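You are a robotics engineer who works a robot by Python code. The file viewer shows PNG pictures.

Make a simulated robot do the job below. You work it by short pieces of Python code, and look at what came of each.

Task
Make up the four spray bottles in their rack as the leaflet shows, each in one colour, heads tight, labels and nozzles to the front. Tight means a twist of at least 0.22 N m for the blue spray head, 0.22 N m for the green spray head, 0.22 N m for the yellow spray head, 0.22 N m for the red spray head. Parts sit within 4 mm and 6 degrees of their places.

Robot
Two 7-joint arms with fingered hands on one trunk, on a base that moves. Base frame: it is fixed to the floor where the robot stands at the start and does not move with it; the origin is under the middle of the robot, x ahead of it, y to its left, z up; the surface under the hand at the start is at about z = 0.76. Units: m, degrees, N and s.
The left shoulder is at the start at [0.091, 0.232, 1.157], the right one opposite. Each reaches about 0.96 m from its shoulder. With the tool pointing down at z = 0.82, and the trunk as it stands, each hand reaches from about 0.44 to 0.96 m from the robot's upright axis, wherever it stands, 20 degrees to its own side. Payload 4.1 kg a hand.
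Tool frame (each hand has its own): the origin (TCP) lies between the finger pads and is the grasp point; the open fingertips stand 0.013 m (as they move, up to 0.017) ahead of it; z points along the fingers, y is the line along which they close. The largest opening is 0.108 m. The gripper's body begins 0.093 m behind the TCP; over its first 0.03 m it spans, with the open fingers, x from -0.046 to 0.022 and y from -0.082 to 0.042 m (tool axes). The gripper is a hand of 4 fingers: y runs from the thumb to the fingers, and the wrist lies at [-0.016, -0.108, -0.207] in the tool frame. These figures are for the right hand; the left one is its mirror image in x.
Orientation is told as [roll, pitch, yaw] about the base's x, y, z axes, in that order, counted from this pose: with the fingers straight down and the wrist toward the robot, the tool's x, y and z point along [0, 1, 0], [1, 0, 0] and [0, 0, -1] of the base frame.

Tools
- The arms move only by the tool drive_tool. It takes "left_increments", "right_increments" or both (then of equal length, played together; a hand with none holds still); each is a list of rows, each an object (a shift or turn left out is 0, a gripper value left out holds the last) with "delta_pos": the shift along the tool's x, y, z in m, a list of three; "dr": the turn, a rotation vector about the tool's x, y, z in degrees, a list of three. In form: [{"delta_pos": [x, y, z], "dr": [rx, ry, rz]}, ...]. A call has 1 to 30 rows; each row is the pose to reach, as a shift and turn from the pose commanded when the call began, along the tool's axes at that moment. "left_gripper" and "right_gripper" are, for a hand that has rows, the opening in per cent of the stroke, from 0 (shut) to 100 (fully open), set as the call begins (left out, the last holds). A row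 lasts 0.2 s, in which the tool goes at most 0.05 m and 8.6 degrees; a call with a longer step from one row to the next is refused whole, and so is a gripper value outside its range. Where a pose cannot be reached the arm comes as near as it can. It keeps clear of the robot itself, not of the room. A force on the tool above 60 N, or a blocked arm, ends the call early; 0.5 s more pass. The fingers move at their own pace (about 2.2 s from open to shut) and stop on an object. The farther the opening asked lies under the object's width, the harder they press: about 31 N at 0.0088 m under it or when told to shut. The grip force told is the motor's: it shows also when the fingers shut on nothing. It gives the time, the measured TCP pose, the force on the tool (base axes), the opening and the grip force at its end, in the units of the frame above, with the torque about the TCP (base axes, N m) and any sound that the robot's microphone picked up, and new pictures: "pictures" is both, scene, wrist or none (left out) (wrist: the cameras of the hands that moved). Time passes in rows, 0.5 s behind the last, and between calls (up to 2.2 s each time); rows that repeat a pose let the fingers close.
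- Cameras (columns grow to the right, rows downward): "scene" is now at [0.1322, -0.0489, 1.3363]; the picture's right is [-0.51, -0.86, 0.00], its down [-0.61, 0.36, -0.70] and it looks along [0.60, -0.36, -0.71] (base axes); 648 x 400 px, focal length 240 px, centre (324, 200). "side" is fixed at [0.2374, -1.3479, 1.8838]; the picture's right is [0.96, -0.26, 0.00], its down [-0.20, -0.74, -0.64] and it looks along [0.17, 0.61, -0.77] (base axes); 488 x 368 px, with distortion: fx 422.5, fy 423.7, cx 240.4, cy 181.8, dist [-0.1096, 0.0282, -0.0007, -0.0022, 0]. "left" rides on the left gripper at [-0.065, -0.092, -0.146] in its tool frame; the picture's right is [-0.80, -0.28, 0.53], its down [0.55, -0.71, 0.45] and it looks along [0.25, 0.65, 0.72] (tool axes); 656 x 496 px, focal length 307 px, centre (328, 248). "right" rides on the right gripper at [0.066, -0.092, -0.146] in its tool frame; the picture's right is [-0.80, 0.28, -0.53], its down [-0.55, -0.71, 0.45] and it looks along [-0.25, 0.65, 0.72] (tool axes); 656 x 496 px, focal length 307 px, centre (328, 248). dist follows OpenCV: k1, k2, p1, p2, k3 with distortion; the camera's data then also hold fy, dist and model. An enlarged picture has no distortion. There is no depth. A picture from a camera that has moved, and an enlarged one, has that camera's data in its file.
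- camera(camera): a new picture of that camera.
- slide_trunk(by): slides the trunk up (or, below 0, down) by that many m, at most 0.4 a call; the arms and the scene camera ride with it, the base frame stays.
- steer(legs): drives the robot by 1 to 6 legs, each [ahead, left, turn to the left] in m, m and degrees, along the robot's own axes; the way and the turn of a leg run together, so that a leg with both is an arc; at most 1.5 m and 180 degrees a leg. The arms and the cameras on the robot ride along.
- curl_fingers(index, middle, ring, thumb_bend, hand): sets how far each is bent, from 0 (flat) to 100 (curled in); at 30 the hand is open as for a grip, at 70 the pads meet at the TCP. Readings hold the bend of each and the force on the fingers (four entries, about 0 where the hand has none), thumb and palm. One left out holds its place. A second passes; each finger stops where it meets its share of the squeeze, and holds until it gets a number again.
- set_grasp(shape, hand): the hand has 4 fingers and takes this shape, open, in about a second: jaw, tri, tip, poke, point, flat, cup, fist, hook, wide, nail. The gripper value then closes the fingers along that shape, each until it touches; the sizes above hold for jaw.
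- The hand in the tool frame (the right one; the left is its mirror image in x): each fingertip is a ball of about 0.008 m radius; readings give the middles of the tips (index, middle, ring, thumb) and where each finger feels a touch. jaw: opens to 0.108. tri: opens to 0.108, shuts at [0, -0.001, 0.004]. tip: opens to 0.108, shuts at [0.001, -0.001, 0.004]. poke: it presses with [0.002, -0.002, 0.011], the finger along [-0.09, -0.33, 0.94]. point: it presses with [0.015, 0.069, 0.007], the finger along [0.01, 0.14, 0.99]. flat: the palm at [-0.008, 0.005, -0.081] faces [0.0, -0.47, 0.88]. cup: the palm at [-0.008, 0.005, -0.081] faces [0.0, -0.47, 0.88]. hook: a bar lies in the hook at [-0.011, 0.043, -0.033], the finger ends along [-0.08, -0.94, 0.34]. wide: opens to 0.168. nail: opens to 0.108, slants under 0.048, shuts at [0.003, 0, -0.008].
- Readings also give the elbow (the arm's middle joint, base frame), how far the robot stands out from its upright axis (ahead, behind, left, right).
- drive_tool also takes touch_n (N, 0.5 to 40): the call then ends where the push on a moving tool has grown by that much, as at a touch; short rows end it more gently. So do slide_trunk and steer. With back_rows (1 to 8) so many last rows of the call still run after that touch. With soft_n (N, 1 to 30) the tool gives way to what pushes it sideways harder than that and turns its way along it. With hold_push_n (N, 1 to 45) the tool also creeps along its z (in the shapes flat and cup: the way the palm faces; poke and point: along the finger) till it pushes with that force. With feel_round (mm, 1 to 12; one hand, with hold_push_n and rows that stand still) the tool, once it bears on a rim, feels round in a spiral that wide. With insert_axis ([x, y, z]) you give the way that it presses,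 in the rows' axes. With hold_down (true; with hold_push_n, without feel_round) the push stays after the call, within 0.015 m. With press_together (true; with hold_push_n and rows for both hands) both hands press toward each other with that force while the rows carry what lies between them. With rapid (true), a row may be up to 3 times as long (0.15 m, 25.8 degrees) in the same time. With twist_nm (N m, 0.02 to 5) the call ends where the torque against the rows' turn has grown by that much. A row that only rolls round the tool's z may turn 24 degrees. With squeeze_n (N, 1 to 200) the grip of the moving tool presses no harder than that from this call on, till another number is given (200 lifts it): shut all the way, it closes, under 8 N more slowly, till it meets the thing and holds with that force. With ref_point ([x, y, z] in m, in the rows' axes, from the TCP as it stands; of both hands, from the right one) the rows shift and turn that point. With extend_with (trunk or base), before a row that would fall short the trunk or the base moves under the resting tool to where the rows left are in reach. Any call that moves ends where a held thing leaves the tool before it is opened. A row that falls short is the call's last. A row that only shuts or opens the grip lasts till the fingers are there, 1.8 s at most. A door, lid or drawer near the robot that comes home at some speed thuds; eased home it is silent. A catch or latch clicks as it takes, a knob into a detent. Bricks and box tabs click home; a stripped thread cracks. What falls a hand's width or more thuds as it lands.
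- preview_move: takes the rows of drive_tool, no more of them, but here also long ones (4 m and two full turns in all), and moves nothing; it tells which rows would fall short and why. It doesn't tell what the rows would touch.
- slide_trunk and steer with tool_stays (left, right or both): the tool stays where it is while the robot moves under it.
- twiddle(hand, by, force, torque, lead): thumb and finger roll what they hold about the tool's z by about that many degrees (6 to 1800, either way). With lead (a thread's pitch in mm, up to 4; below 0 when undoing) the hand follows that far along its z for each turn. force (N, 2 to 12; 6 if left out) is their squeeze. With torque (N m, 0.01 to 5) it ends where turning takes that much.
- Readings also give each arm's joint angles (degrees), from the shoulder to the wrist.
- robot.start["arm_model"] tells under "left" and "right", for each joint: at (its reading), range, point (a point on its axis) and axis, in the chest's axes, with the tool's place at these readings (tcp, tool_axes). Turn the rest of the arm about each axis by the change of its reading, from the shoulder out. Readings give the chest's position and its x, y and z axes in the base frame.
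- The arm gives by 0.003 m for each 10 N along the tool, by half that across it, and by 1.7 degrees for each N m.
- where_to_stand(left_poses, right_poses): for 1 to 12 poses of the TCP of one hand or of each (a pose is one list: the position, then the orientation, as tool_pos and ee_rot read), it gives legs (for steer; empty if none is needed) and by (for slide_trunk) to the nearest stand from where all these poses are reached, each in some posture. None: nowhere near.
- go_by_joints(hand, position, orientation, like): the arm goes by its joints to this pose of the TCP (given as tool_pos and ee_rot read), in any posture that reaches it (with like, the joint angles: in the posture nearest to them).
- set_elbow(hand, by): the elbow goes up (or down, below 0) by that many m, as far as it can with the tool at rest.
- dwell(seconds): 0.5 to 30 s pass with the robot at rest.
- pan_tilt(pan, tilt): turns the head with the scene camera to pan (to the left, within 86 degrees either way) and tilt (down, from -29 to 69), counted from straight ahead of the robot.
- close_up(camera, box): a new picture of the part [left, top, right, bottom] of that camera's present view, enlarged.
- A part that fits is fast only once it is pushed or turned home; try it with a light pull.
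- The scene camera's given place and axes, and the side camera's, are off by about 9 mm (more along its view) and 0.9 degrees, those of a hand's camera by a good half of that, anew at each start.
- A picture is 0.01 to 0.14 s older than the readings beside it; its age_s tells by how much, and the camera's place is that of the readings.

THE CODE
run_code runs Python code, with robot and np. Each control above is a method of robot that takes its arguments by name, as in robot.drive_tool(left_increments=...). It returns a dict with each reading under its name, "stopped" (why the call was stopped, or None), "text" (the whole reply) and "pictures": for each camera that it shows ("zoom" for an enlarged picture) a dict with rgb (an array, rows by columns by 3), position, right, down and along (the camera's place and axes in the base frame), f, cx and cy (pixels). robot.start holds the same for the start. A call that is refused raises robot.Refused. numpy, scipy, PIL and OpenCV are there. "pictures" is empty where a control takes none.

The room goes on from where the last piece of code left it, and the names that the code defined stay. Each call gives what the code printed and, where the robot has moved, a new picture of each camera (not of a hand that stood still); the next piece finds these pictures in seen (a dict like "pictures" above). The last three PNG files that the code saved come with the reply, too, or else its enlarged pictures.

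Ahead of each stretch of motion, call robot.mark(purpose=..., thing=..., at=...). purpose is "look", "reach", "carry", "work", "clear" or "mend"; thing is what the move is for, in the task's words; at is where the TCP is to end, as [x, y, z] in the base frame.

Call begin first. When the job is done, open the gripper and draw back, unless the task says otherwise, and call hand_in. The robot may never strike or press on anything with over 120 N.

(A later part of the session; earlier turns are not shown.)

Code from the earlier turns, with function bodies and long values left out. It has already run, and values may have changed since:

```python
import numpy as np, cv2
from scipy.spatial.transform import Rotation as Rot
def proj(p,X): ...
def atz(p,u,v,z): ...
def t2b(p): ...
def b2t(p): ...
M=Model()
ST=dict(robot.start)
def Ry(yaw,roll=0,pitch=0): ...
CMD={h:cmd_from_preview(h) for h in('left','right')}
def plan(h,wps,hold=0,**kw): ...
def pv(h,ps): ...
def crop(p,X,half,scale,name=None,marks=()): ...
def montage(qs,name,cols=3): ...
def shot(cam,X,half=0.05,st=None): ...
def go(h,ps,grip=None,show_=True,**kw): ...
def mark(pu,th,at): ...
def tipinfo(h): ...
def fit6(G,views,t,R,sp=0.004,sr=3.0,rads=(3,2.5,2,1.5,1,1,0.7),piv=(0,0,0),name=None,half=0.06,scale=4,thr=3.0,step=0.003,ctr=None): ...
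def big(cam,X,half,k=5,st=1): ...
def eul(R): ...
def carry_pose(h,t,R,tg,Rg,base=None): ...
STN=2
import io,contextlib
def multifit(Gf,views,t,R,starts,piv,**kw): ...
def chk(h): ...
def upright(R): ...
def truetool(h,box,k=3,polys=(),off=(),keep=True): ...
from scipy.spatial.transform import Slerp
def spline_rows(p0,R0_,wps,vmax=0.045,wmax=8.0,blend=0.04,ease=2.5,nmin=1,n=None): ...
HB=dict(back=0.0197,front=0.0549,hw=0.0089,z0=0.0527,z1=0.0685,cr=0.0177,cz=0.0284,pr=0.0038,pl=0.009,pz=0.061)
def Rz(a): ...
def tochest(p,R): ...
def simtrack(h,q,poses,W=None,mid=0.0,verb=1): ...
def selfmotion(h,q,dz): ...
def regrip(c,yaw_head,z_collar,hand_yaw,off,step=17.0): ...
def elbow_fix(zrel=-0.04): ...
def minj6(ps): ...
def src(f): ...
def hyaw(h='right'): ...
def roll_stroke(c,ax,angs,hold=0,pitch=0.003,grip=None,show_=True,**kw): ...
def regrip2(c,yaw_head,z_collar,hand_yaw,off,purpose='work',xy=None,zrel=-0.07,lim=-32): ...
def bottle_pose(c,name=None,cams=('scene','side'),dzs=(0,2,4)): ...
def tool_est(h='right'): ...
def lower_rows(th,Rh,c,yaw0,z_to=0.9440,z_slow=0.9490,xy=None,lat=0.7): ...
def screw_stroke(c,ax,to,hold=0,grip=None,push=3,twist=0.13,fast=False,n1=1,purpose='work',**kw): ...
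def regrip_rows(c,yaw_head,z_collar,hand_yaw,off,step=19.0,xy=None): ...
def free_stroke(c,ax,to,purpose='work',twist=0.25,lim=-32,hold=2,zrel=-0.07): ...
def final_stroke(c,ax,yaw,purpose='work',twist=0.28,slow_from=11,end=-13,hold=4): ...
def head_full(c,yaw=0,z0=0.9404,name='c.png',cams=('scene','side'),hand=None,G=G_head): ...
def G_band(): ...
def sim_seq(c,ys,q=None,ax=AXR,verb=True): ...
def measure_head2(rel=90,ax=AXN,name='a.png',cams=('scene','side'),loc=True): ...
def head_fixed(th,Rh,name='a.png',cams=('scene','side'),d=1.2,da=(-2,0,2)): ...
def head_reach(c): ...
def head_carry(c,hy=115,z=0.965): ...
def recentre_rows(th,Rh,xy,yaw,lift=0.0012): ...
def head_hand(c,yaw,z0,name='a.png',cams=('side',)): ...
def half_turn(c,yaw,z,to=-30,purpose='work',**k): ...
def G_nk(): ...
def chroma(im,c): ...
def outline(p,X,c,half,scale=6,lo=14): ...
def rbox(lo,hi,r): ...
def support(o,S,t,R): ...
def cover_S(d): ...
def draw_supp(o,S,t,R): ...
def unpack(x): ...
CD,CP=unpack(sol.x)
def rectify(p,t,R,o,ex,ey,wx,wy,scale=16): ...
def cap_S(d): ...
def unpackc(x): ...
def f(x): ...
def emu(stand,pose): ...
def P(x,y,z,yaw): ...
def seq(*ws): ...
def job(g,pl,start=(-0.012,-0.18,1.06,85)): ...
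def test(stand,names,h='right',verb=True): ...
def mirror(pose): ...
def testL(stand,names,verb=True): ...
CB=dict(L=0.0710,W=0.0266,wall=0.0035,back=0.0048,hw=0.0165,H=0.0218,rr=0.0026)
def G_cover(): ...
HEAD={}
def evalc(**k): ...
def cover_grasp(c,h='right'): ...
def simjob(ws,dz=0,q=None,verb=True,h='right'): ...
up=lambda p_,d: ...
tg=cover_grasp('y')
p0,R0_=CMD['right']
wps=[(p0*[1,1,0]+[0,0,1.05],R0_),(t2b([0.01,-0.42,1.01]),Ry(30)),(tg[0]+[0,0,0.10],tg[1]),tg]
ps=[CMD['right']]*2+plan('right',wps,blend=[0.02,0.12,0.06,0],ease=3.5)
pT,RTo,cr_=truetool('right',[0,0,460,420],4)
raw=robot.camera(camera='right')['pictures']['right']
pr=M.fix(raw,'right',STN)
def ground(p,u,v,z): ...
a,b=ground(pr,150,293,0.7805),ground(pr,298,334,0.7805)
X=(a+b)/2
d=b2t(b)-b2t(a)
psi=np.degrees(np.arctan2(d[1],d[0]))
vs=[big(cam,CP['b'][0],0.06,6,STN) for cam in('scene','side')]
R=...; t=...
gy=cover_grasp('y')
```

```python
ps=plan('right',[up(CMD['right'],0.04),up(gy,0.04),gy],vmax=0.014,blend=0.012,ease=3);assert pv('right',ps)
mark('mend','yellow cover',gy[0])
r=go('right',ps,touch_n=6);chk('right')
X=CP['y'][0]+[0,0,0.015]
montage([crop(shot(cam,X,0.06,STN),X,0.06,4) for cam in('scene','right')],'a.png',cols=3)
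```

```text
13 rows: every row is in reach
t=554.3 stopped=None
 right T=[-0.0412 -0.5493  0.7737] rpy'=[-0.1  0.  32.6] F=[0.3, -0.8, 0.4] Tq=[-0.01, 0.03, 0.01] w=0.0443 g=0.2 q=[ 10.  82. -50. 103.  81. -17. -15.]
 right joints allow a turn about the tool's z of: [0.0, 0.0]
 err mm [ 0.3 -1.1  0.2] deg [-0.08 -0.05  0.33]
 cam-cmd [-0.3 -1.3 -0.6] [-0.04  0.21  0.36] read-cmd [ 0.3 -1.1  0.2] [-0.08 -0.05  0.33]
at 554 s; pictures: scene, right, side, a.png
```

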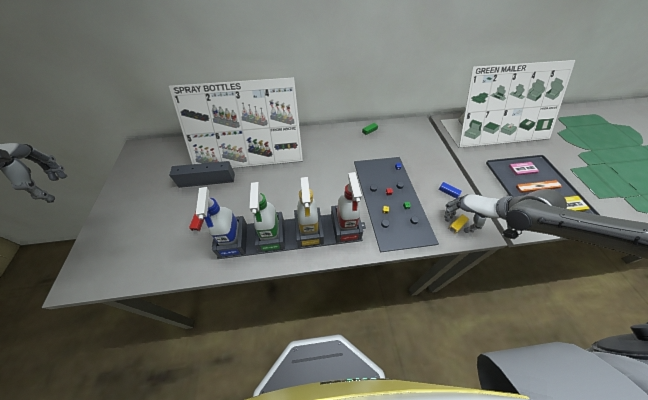

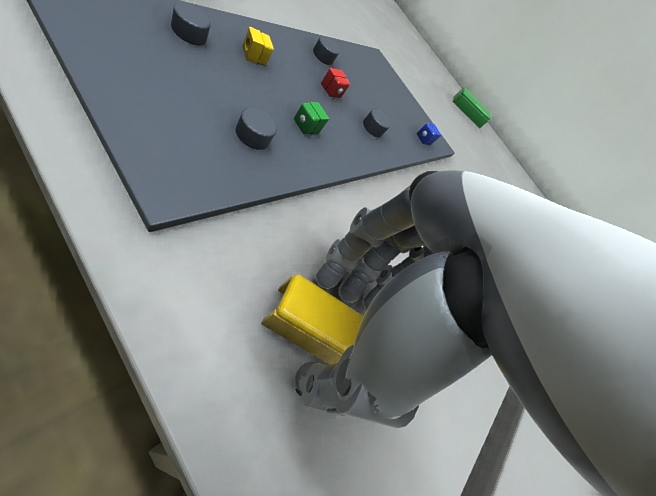

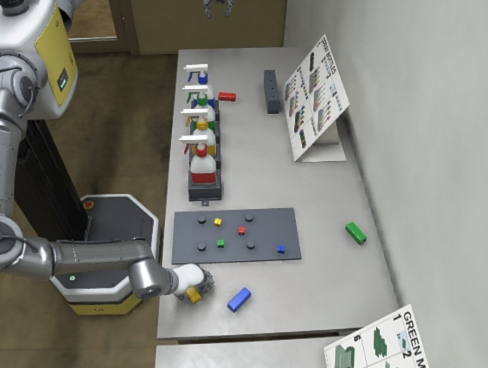

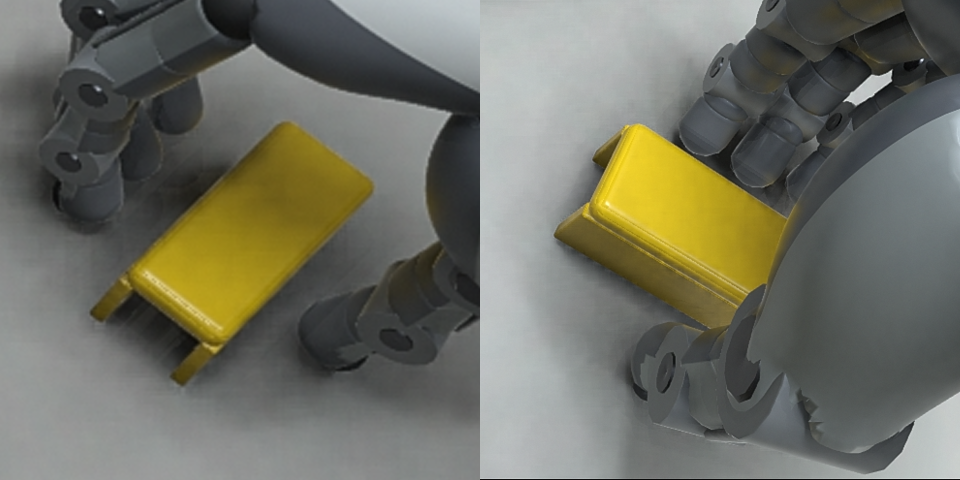

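```python
def cover_fit(t,R,h,cams=('scene','side'),name='a.png',hand=True,starts=None,sr=2.5):
    vs=[big(cam,t+[0,0,0.012],0.055,6,STN) for cam in cams]
    if hand:vs.append(shot(h,t+[0,0,0.012],0.045,STN))
    starts=starts or [(dx,dy,dz,0,0,da) for dx,dy,dz in((0,0,0),(1.5,0,0),(-1.5,0,0),(0,1.5,0),(0,-1.5,0),(0,0,1.5),(0,0,-1.5)) for da in(-3,0,3)]
    t,R=multifit(G_cover,vs,t,R,starts,piv=(0,0,0.011),sp=0.002,sr=sr,rads=(2.5,2,1.5,1,0.7),name=name,half=0.05,scale=6,ctr=(0,0,0.005));print('cover',b2t(t),eul(R));return t,R
mark('reach','yellow cover',CMD['right'][0])
r=go('right',[CMD['right']]*4,grip=0,squeeze_n=25);tipinfo('right')
tc,Rc=cover_fit(CP['y'][0],CP['y'][1]@Rot.from_euler('z',-3,degrees=True).as_matrix(),'right',cams=('scene',))
pe,Re=tool_est();IH=(Re.T@(tc-pe),Re.T@Rc);print(IH[0])
```

```text
t=556.2 stopped=None
 right T=[-0.0412 -0.5494  0.7737] rpy'=[ 0.   0.  32.4] F=[-0.3, 0.2, 1.3] Tq=[0.0, 0.01, -0.01] w=0.0205 g=25.1 q=[ 10.  82. -50. 103.  81. -17. -15.]
 left_mean force: [-0.19, 0.17, -0.04]
 right_mean force: [0.08, 0.02, 0.1]
 right_touch: [[0.0088, 0.0137, 0.0042], [-0.0094, 0.0129, 0.0034], [-0.0277, 0.0116, 0.0007], [-0.0007, -0.0137, 0.003]]
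 right joints allow a turn about the tool's z of: [0.0, 0.0]
 err mm [ 0.3 -1.2  0.2] deg [0.   0.   0.13]
 tips [[0.0094, 0.0187, 0.0037], [-0.0102, 0.0184, 0.0033], [-0.0279, 0.0168, 0.0012], [-0.001, -0.0189, 0.0034]] ff [13.3, 5.8, 4.3, 0.0, 23.5, 0.0] bend [62.0, 63.0, 63.0, 61.0]
 scores [78, 78, 78, 78, 78, 78, 78, 78, 78, 78, 78, 78, 77, 77, 77, 77, 77, 77, 77, 77, 77]
 fit n [67, 38] med 0.55 shift mm [ 0. -0. -0.] rot [0.1 0.  0. ] sd [0.2 0.2 0.2] [0.6 0.6 0.3]
cover [-0.0397 -0.5523  0.7571] [ -0.16   0.17 -60.22]
[-0.0035 -0.      0.0161]
at 556 s; pictures: scene, right, side, a.png
```

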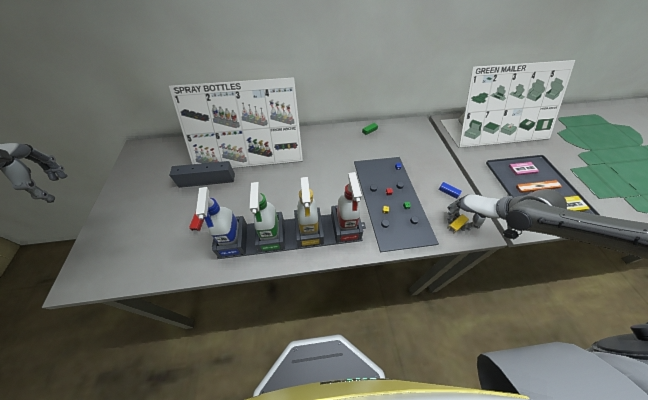

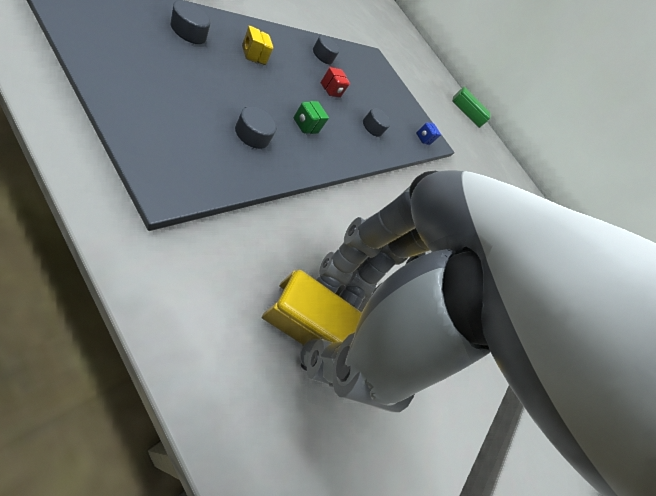

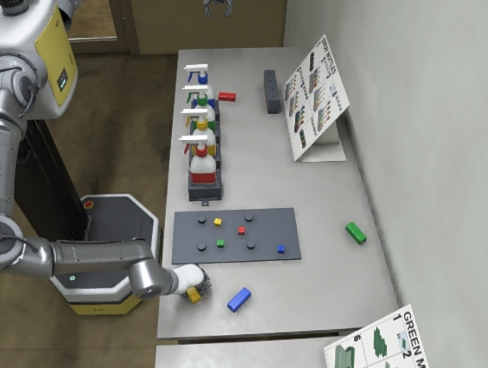

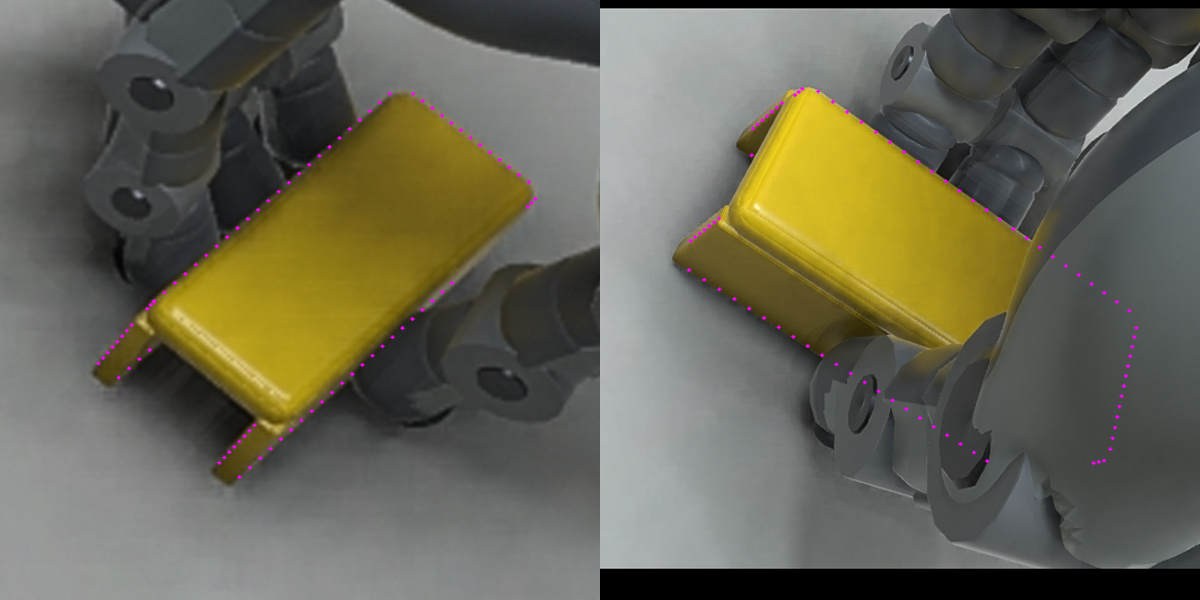

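```python
def cov_pose(c,gap,h,roll,dx,s=1):
    th,Rh=HEAD[c];Rh=upright(Rh)
    Rl=Rot.from_euler('x',-s*roll,degrees=True).as_matrix();e=np.array([-0.0101+dx,s*(0.0089+gap),0.0685+h])
    return th+Rh@(e-Rl@[0,s*0.0098,0]),Rh@Rl
def tool_for(pose,IH):
    R=pose[1]@IH[1].T;return pose[0]-R@IH[0],R
def two_stage(h,wps,final,vmax=0.042,slow=0.012,blend=0.05,ease=2.5):
    """fast, blended way to the last waypoint, then slowly and straight to final; one flowing speed profile"""
    ps=spline_rows(*CMD[h],list(wps)+[final],vmax=vmax/12,wmax=8.0/12,blend=blend,ease=0)
    Pd=np.array([CMD[h][0]]+[p_[0] for p_ in ps]);Rd=Rot.from_matrix(np.array([CMD[h][1]]+[p_[1] for p_ in ps]))
    dl=np.linalg.norm(np.diff(Pd,axis=0),axis=1);da=np.degrees((Rd[1:]*Rd[:-1].inv()).magnitude())
    rem=np.cumsum(dl[::-1])[::-1]-dl/2;done=np.cumsum(dl)-dl/2;Lf=np.linalg.norm(np.array(wps[-1][0])-final[0])*0.6
    v=np.minimum(vmax,np.where(rem<Lf,np.minimum(slow,0.0015+0.45*rem),np.sqrt(slow**2+2*0.009*np.maximum(rem-Lf,0))));v=np.minimum(v,np.sqrt(0.008**2+2*0.02*done))
    w=8.0*np.minimum(1,np.maximum(v/vmax,0.5))
    tt=np.r_[0,np.cumsum(np.maximum(dl/v,da/w)+1e-9)];N=int(np.ceil(tt[-1]));tk=np.clip(np.arange(1,N+1)*tt[-1]/N,0,tt[-1])
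    return list(zip(np.array([np.interp(tk,tt,Pd[:,j]) for j in range(3)]).T,Slerp(tt,Rd)(tk).as_matrix()))
hov=tool_for(cov_pose('y',0.0025,0.006,11,0.002),IH);p0,R0_=CMD['right']
wps=[up(CMD['right'],0.1),(t2b([-0.02,-0.38,1.065]),Ry(48)),(hov[0]*[1,1,0]+[0,0,1.07],hov[1])]
ps=two_stage('right',wps,hov,blend=[0.05,0.1,0.02,0]);print(len(ps));assert pv('right',ps)
o=simtrack('right',np.radians(ST['right_joint angles']),ps)
for x,p_ in zip(o,ps):print(b2t(p_[0]),x[0].round())
```

```text
23
23 rows: every row is in reach
[-0.0415 -0.5483  0.7911] [ 11.  83. -50. 105.  82. -18. -15.]
[-0.0415 -0.5482  0.8269] [ 11.  88. -48. 108.  83. -19. -13.]
[-0.0406 -0.5412  0.867 ] [ 12.  92. -47. 113.  85. -20. -11.]
[-0.0382 -0.522   0.9028] [ 13.  95. -45. 118.  85. -22.  -9.]
[-0.0348 -0.4955  0.9336] [ 16.  97. -44. 122.  85. -25.  -6.]
[-0.0313 -0.4686  0.9642] [ 18.  98. -42. 125.  86. -28.  -4.]
[-0.0279 -0.4417  0.9947] [ 22.  98. -40. 128.  87. -33.  -3.]
[-0.0247 -0.4117  1.0222] [ 26.  97. -38. 131.  88. -38.  -1.]
[-0.0218 -0.3773  1.0438] [ 31.  94. -37. 133.  89. -44.   0.]
[-0.0196 -0.3392  1.0584] [ 37.  89. -38. 135.  88. -51.   2.]
[-0.0179 -0.2991  1.0655] [ 43.  82. -39. 135.  87. -57.   3.]
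[-0.0168 -0.2583  1.0669] [ 48.  76. -42. 135.  86. -63.   4.]
[-0.0157 -0.2174  1.0675] [ 53.  69. -45. 135.  85. -67.   4.]
[-0.0146 -0.1766  1.0681] [ 58.  62. -48. 133.  85. -71.   4.]
[-0.0135 -0.1358  1.0688] [ 62.  56. -51. 130.  86. -73.   3.]
[-0.0126 -0.0995  1.0693] [ 65.  50. -53. 127.  86. -75.   1.]
[-0.0118 -0.0718  1.0696] [ 68.  45. -55. 124.  87. -77.  -1.]
[-0.0114 -0.0564  1.0599] [ 68.  43. -56. 122.  86. -77.  -2.]
[-0.0114 -0.055   1.0489] [ 67.  42. -57. 122.  85. -76.  -2.]
[-0.0114 -0.055   1.0418] [ 67.  42. -58. 122.  84. -76.  -3.]
[-0.0114 -0.055   1.0373] [ 66.  42. -58. 122.  84. -76.  -3.]
[-0.0114 -0.055   1.0344] [ 66.  42. -58. 122.  83. -75.  -3.]
[-0.0114 -0.055   1.0323] [ 66.  42. -58. 122.  83. -75.  -3.]
at 556 s; pictures: scene, side
```

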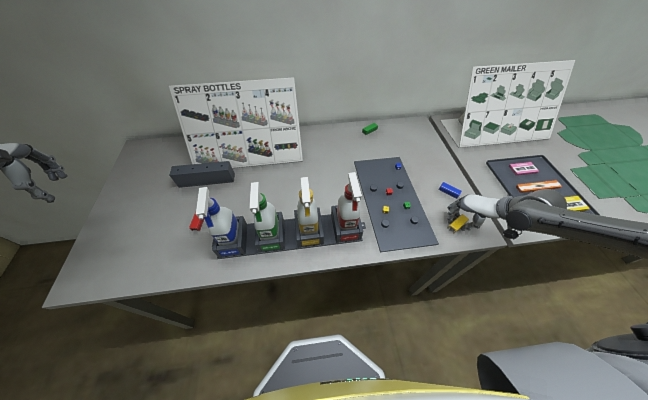

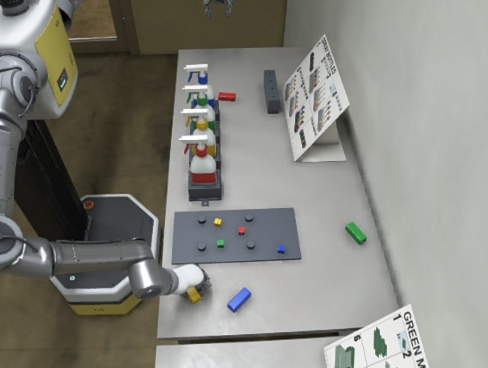

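```python
mark('carry','yellow cover',hov[0])
r=go('right',ps);chk('right');tipinfo('right')
def rel_head(c,tc,Rc):
    th,Rh=HEAD[c];Rh=upright(Rh);print(' in head frame mm',(Rh.T@(tc-th)*1e3).round(1),'rot',Rot.from_matrix(Rh.T@Rc).as_euler('xyz',degrees=True).round(1))
pe,Re=tool_est();tc,Rc=cover_fit(pe+Re@IH[0],Re@IH[1],'right');rel_head('y',tc,Rc);rel_head('y',*cov_pose('y',0.0025,0.006,11,0.002))
```

```text
t=562.0 stopped=None
 right T=[-0.0127 -0.0555  1.0331] rpy'=[ 0.4 10.7 91.1] F=[-0.5, -0.3, 0.5] Tq=[-0.03, -0.01, 0.01] w=0.0201 g=24.8 q=[ 66.  42. -58. 124.  83. -76.  -2.]
 right_touch: [[0.0093, 0.0141, 0.0042], [-0.0085, 0.0128, 0.0038], [-0.0276, 0.0124, -0.0003], [-0.0001, -0.0137, 0.0025]]
 right joints allow a turn about the tool's z of: [150.0, -180.0]
 err mm [-1.3 -0.5  0.8] deg [ 0.23  0.06 -0.39]
 cam-cmd [-0.7 -0.9  1.6] [ 0.12  0.02 -0.21] read-cmd [-1.3 -0.5  0.8] [ 0.23  0.06 -0.39]
 tips [[0.0094, 0.0187, 0.0037], [-0.0095, 0.018, 0.0037], [-0.0279, 0.0172, 0.0001], [-0.001, -0.0189, 0.0034]] ff [13.1, 5.8, 4.7, 0.1, 23.5, 0.1] bend [62.0, 63.0, 64.0, 61.0]
 scores [109, 108, 108, 108, 108, 108, 108, 108, 108, 108, 108, 108, 108, 108, 108, 108, 108, 108, 107, 107, 107]
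 fit n [59, 55, 41] med 0.62 shift mm [-0. -0. -0.] rot [-0.1 -0.1 -0.1] sd [0.1 0.1 0.2] [0.6 0.4 0.2]
cover [-0.0088 -0.0579  1.0183] [-10.89  -1.24  -1.11]
 in head frame mm [-9.   1.8 78.2] rot [-10.9  -1.2   0.1]
 in head frame mm [-8.1  1.8 76.4] rot [-11.   0.  -0.]
at 562 s; pictures: scene, right, side, a.png
```

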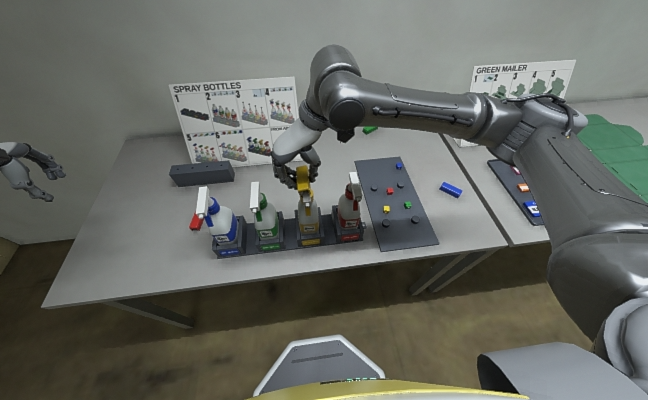

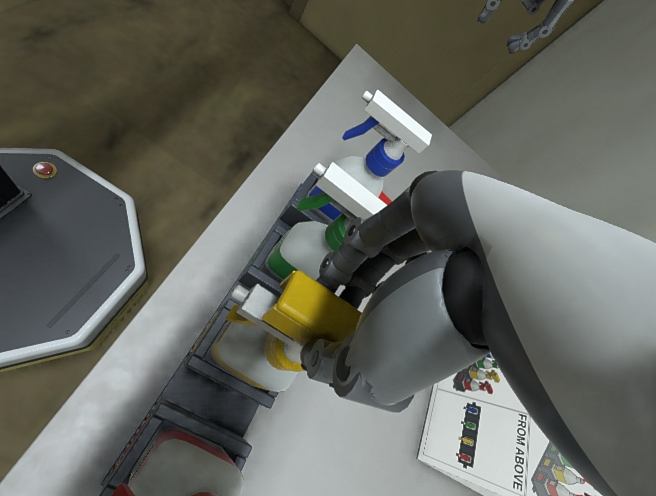

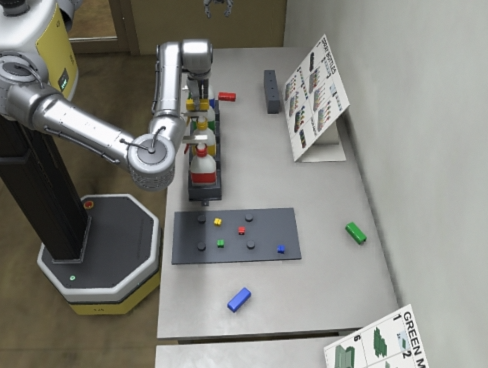

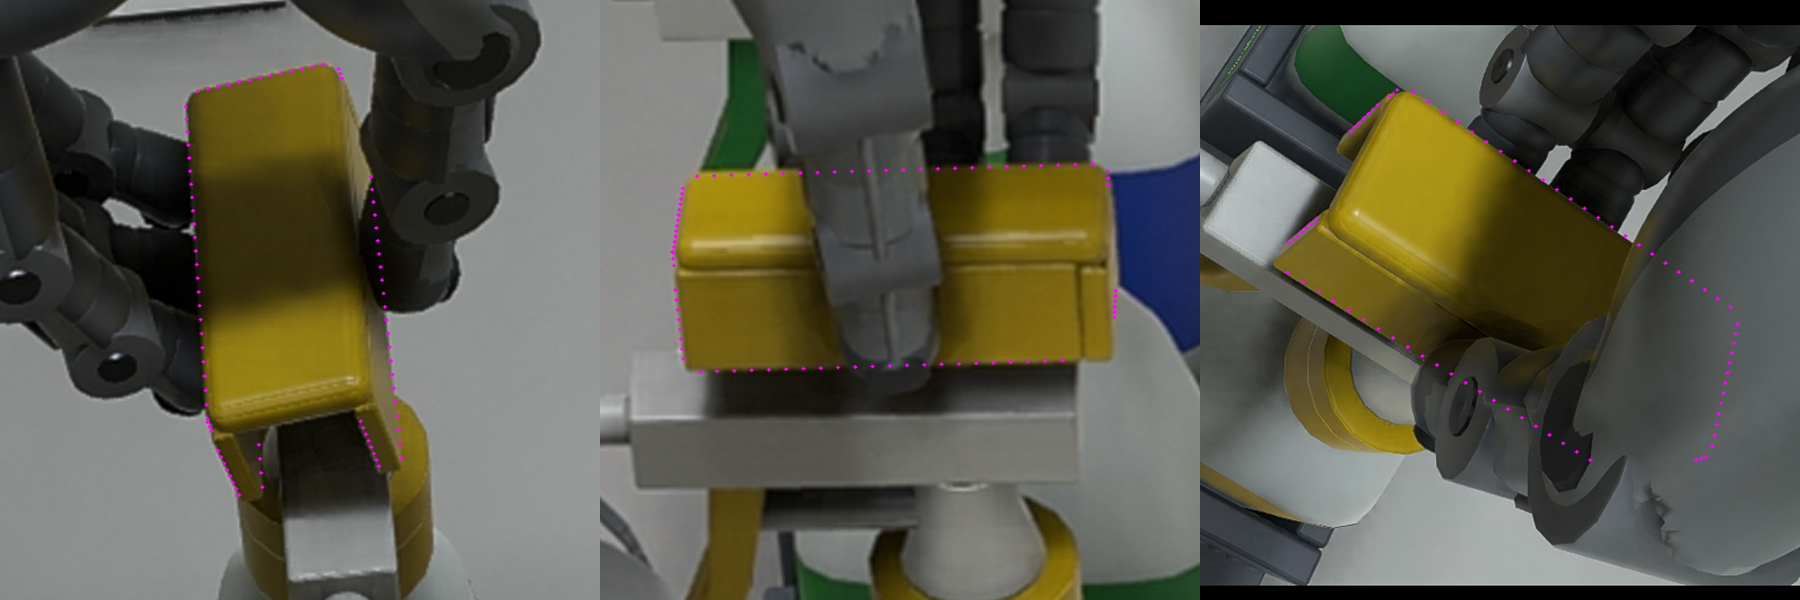

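```python
HOOK=[(2.5,3.5,11,2),(2.5,0.5,11,2),(2.3,-1.4,11,2),(1.4,-1.9,11,2),(0.1,-2.0,11,2),(-1.0,-2.0,10.5,2),(-1.2,-2.4,8,2),(-1.2,-3.0,5,2),(-1.0,-4,2,2),(-0.3,-5.5,0.3,1.6),(0.5,-7.5,0,0.8),(0.9,-9.5,0,0.2),(0.9,-11.5,0,0),(0.9,-13.5,0,0),(0.9,-15.5,0,0),(0.9,-17.5,0,0),(0.9,-19,0,0)]
def hook_rows(h,c,tc,Rc):
    s=1 if h=='right' else -1
    return [carry_pose(h,tc,Rc,*cov_pose(c,g*1e-3,hh*1e-3,ro,dx*1e-3,s)) for g,hh,ro,dx in HOOK]
IH=(Re.T@(tc-pe),Re.T@Rc)
ps=hook_rows('right','y',tc,Rc);assert pv('right',ps)
mark('carry','yellow cover',ps[-1][0])
r=go('right',ps,touch_n=5);chk('right')
pe,Re=tool_est();tc,Rc=cover_fit(pe+Re@IH[0],Re@IH[1],'right');rel_head('y',tc,Rc)
```

```text
17 rows: every row is in reach
t=566.1 stopped=stopped in row 17 (right hand): the force on the tool changed by as much as was asked; the commanded pose now lies on the row's line, as far along as the tool got
 right T=[-0.0124 -0.0589  1.0081] rpy'=[ 1.1  0.  91.4] F=[-0.6, 0.1, 0.6] Tq=[0.02, 0.0, -0.02] w=0.0202 g=24.5 q=[ 57.  45. -54. 124.  83. -66.  -9.]
 right_touch: [[0.0089, 0.0134, 0.0041], [-0.0093, 0.0128, 0.0044], [-0.0268, 0.0124, 0.0004], [-0.0018, -0.0142, 0.0029]]
 right joints allow a turn about the tool's z of: [150.0, -180.0]
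 heard: snap
 stopped in row 17 (right hand): the force on the tool changed by as much as was asked; the commanded pose now lies on the row's line, as far along as the tool got
 err mm [-0.1  0.6  4.2] deg [-0.01  0.03 -0.12]
 cam-cmd [0.5 0.8 1.9] [-0.06  0.03  0.  ] read-cmd [-0.1  0.5  1.2] [-0.    0.03 -0.12]
 scores [124, 123, 123, 123, 123, 123, 122, 122, 122, 122, 122, 122, 122, 122, 121, 121, 121, 121, 121, 121, 121]
 fit n [70, 52, 37] med 0.48 shift mm [ 0.  0. -0.] rot [0.1 0.1 0. ] sd [0.1 0.1 0.2] [0.6 0.4 0.2]
cover [-0.0087 -0.058   0.993 ] [ 0.39  0.45 -0.96]
 in head frame mm [-8.9  1.7 52.9] rot [0.4 0.4 0.3]
at 566 s; pictures: scene, right, side, a.png
```

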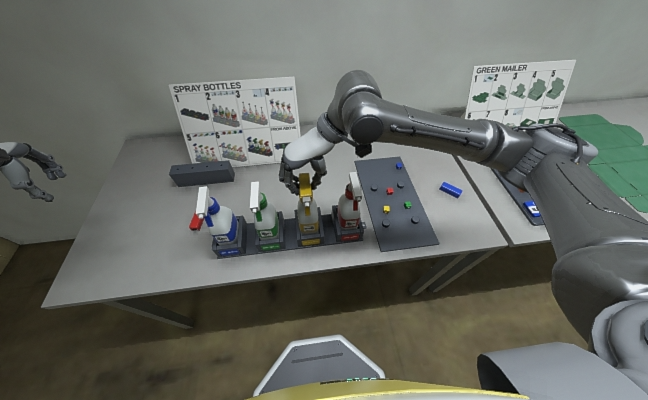

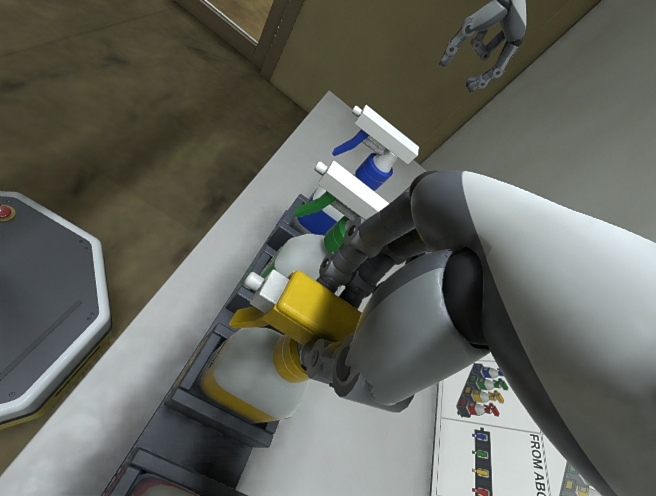

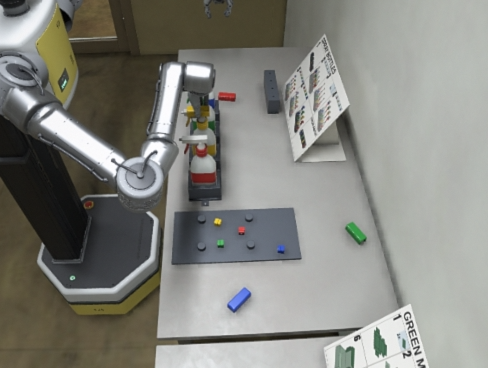

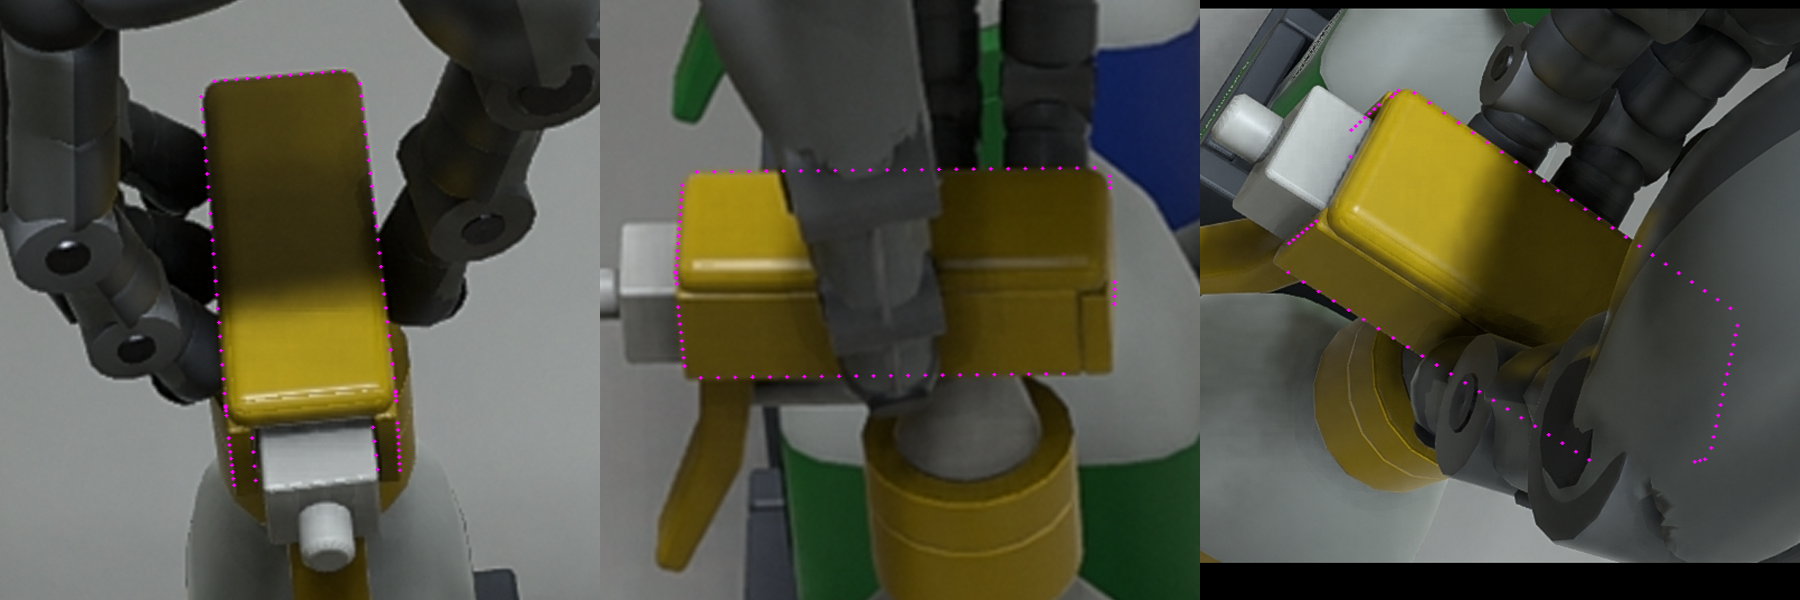

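```python
def G_headcov(zc=0.0520,xc=-0.0101):
    def Gf():
        G=Model();fr=G.frame(0,0,0,0);h=HB
        G.box('bar.b',fr,[-h['front'],-h['hw'],h['z0']],[h['back'],h['hw'],h['z1']],0.0003,skipbottom=False)
        G.box('col.c',fr,[-h['cr'],-h['cr'],0.0],[h['cr'],h['cr'],h['cz']],h['cr']);G.prims[-1]['axis']=2
        G.circ('col.t',fr,[0,0,h['cz']],h['cr'],'far');G.circ('col.b',fr,[0,0,0],h['cr'],'near')
        G.box('pin.p',fr,[-h['front']-h['pl'],-h['pr'],h['pz']-h['pr']],[-h['front'],h['pr'],h['pz']+h['pr']],h['pr'],skipbottom=False);G.prims[-1]['axis']=0
        c=CB;L_,W_=c['L']/2,c['W']/2
        G.box('top.t',fr,[xc-L_,-W_,zc+c['hw']],[xc+L_,W_,zc+c['H']],c['rr'])
        G.box('wl.a',fr,[xc-L_,-W_,zc],[xc+L_,W_,zc+c['hw']],0.0005,skipbottom=False)
        return G
    return Gf
mark('work','yellow cover',CMD['right'][0]-[0,0,0.002])
r=go('right',[CMD['right']]*4,hold_push_n=12)
pe,Re=tool_est();tc1,Rc1=cover_fit(pe+Re@IH[0],Re@IH[1],'right',name='b.png');rel_head('y',tc1,Rc1);bottle_pose('y')
p0,R0_=CMD['right'];F=r['right_mean force'][2];dz=F*0.0003+0.003
ps=[(p0+[0,0,dz*u],R0_) for u in(0.35,0.75,1,1)]
mark('work','yellow cover',ps[-1][0]);r=go('right',ps)
pe,Re=tool_est();tc2,Rc2=cover_fit(pe+Re@IH[0],Re@IH[1],'right');rel_head('y',tc2,Rc2);bottle_pose('y','c.png')
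```

```text
t=567.4 stopped=None
 right T=[-0.0126 -0.057   1.0079] rpy'=[ 1.  -0.2 91.4] F=[-0.3, -1.0, 12.4] Tq=[-0.05, -0.03, -0.02] w=0.0198 g=25.1 q=[ 57.  45. -54. 124.  82. -66.  -9.]
 left_mean force: [0.08, 0.11, 0.02]
 right_mean force: [-0.36, -0.84, 10.09]
 right_touch: [[0.0088, 0.0138, 0.004], [-0.01, 0.013, 0.0044], [-0.027, 0.0124, 0.0003], [-0.0008, -0.0136, 0.0027]]
 right joints allow a turn about the tool's z of: [150.0, -180.0]
 err mm [-0.3  2.4  1. ] deg [ 0.2  -0.06 -0.12]
 scores [118, 118, 118, 118, 118, 118, 118, 118, 118, 118, 118, 118, 117, 117, 117, 117, 116, 116, 116, 116, 115]
 fit n [69, 51, 34] med 0.46 shift mm [ 0. -0.  0.] rot [0.1 0.  0. ] sd [0.1 0.1 0.2] [0.6 0.4 0.2]
cover [-0.0095 -0.0582  0.993 ] [ 0.83  0.63 -1.04]
 in head frame mm [-9.7  1.5 52.9] rot [0.8 0.6 0.2]
bottle y band centre [-0.0007 -0.0597  0.8576] dz 1.9 [-0.33 -0.02 -1.75]
t=568.7 stopped=None
 right T=[-0.0131 -0.0596  1.0079] rpy'=[ 1.1  0.  91.4] F=[0.4, -0.1, 0.2] Tq=[0.0, -0.01, 0.0] w=0.0195 g=24.8 q=[ 57.  45. -54. 124.  83. -66.  -9.]
 right_touch: [[0.0086, 0.0139, 0.0037], [-0.0088, 0.0136, 0.0039], [-0.0267, 0.0119, -0.0007], [-0.0014, -0.0137, 0.003]]
 right joints allow a turn about the tool's z of: [150.0, -180.0]
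 err mm [-0.7 -0.6 -0.2] deg [-0.01  0.03 -0.12]
 scores [129, 129, 129, 128, 128, 128, 128, 128, 128, 127, 127, 127, 126, 126, 124, 123, 122, 122, 121, 120, 119]
 fit n [70, 54, 36] med 0.33 shift mm [ 0.  0. -0.] rot [ 0.1 -0.1  0. ] sd [0.1 0.1 0.2] [0.7 0.4 0.2]
cover [-0.0092 -0.0591  0.9927] [-0.04 -0.27 -0.87]
 in head frame mm [-9.3  0.6 52.6] rot [-0.  -0.3  0.4]
bottle y band centre [-0.0008 -0.0597  0.8579] dz 2.2 [-0.2  -0.05 -1.4 ]
at 569 s; pictures: scene, side, b.png, a.png, c.png
```

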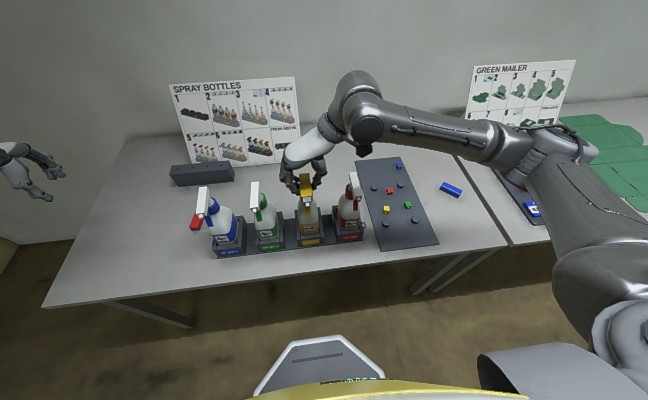

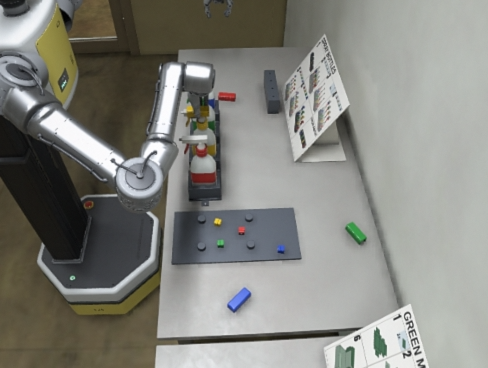

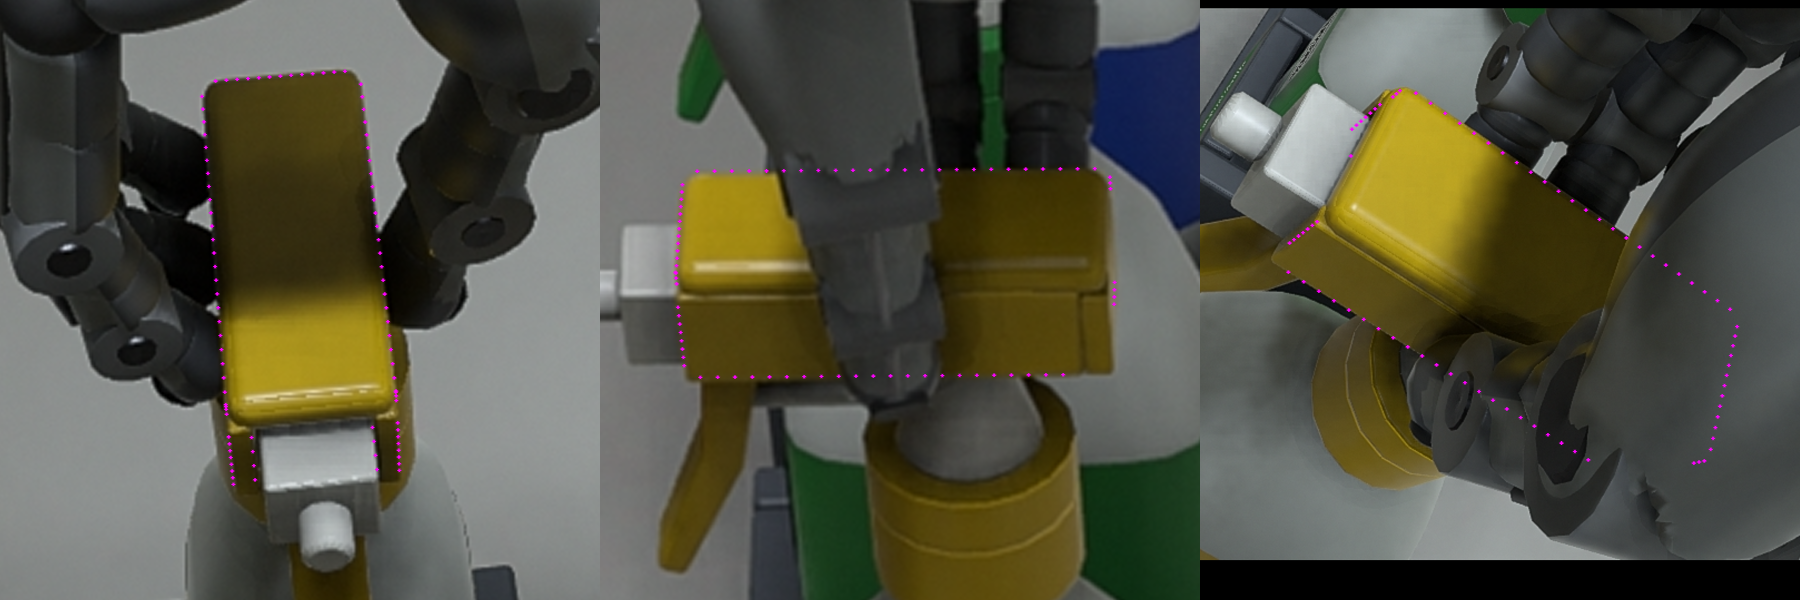

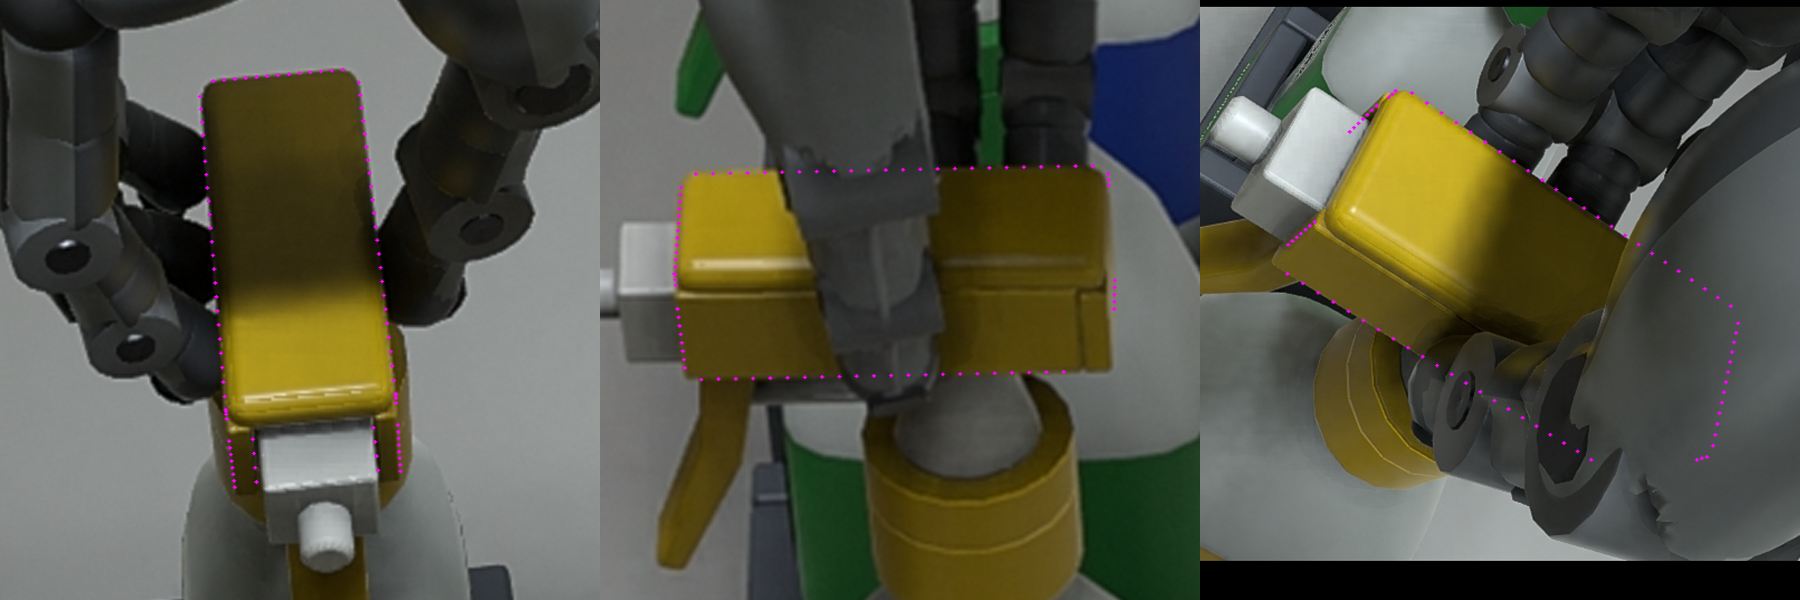

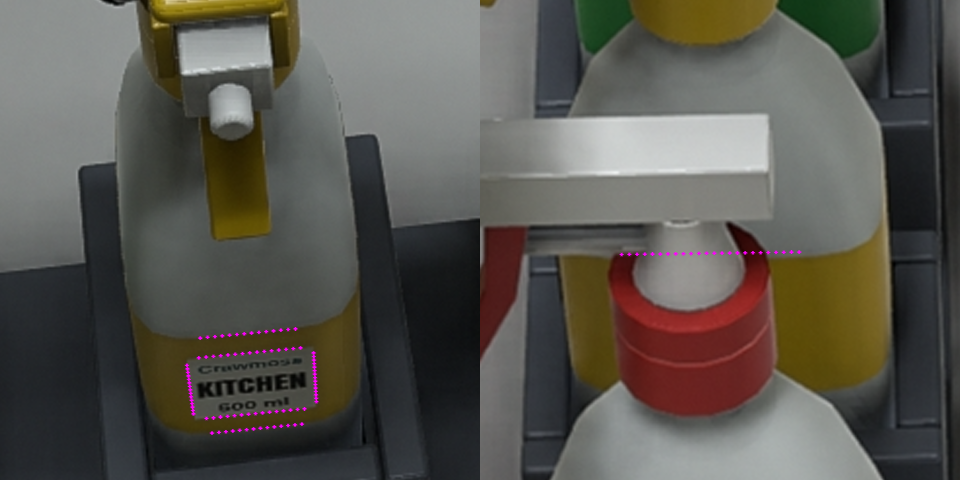

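```python
GHC=G_headcov(0.0527,-0.0098)
def unit_pose(c,z0=0.94,name='c.png',cams=('scene','side'),dzs=(0,),G=None):
    th,Rh=HEAD[c];X=th*[1,1,0]+[0,0,z0];vs=[big(cam,X+Rh@[-0.015,0,0.04],0.06,6,STN) for cam in cams]
    with contextlib.redirect_stdout(io.StringIO()):
        t,R=multifit(G or GHC,vs,X,upright(Rh),[(dx,dy,dz,0,0,da) for dz in dzs for dx,dy in((0,0),(2,0),(-2,0),(0,2),(0,-2)) for da in(0,2)],piv=(0,0,0.03),sp=(0.002,0.002,0.002),sr=(0.7,0.7,3),rads=(2,1.5,1,0.7),name=name,half=0.07,scale=4,ctr=(-0.015,0,0.03))
    print('unit',c,b2t(t),eul(R));return t,R
p0,R0_=CMD['right'];ps=[(p0+[0,0,0.004*u],R0_) for u in(0.4,0.85,1)]
mark('work','yellow cover',ps[-1][0]);r=go('right',ps)
t,R=unit_pose('y',dzs=(0,2,4))
```

```text
t=569.8 stopped=None
 right T=[-0.0126 -0.0588  1.0118] rpy'=[ 1.2  0.  91.4] F=[-0.1, -0.2, -0.7] Tq=[0.0, -0.01, -0.03] w=0.0196 g=25.4 q=[ 58.  46. -54. 124.  83. -67.  -8.]
 right_touch: [[0.0091, 0.014, 0.0033], [-0.0101, 0.0131, 0.0035], [-0.0276, 0.0117, -0.0001], [-0.0004, -0.0151, 0.0037]]
 right joints allow a turn about the tool's z of: [150.0, -180.0]
 err mm [-0.1  0.1 -0.3] deg [-0.01  0.13 -0.12]
unit y [ 0.0002 -0.0595  0.944 ] [-0.13  0.15 -0.8 ]
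at 570 s; pictures: scene, right, side, c.png
```

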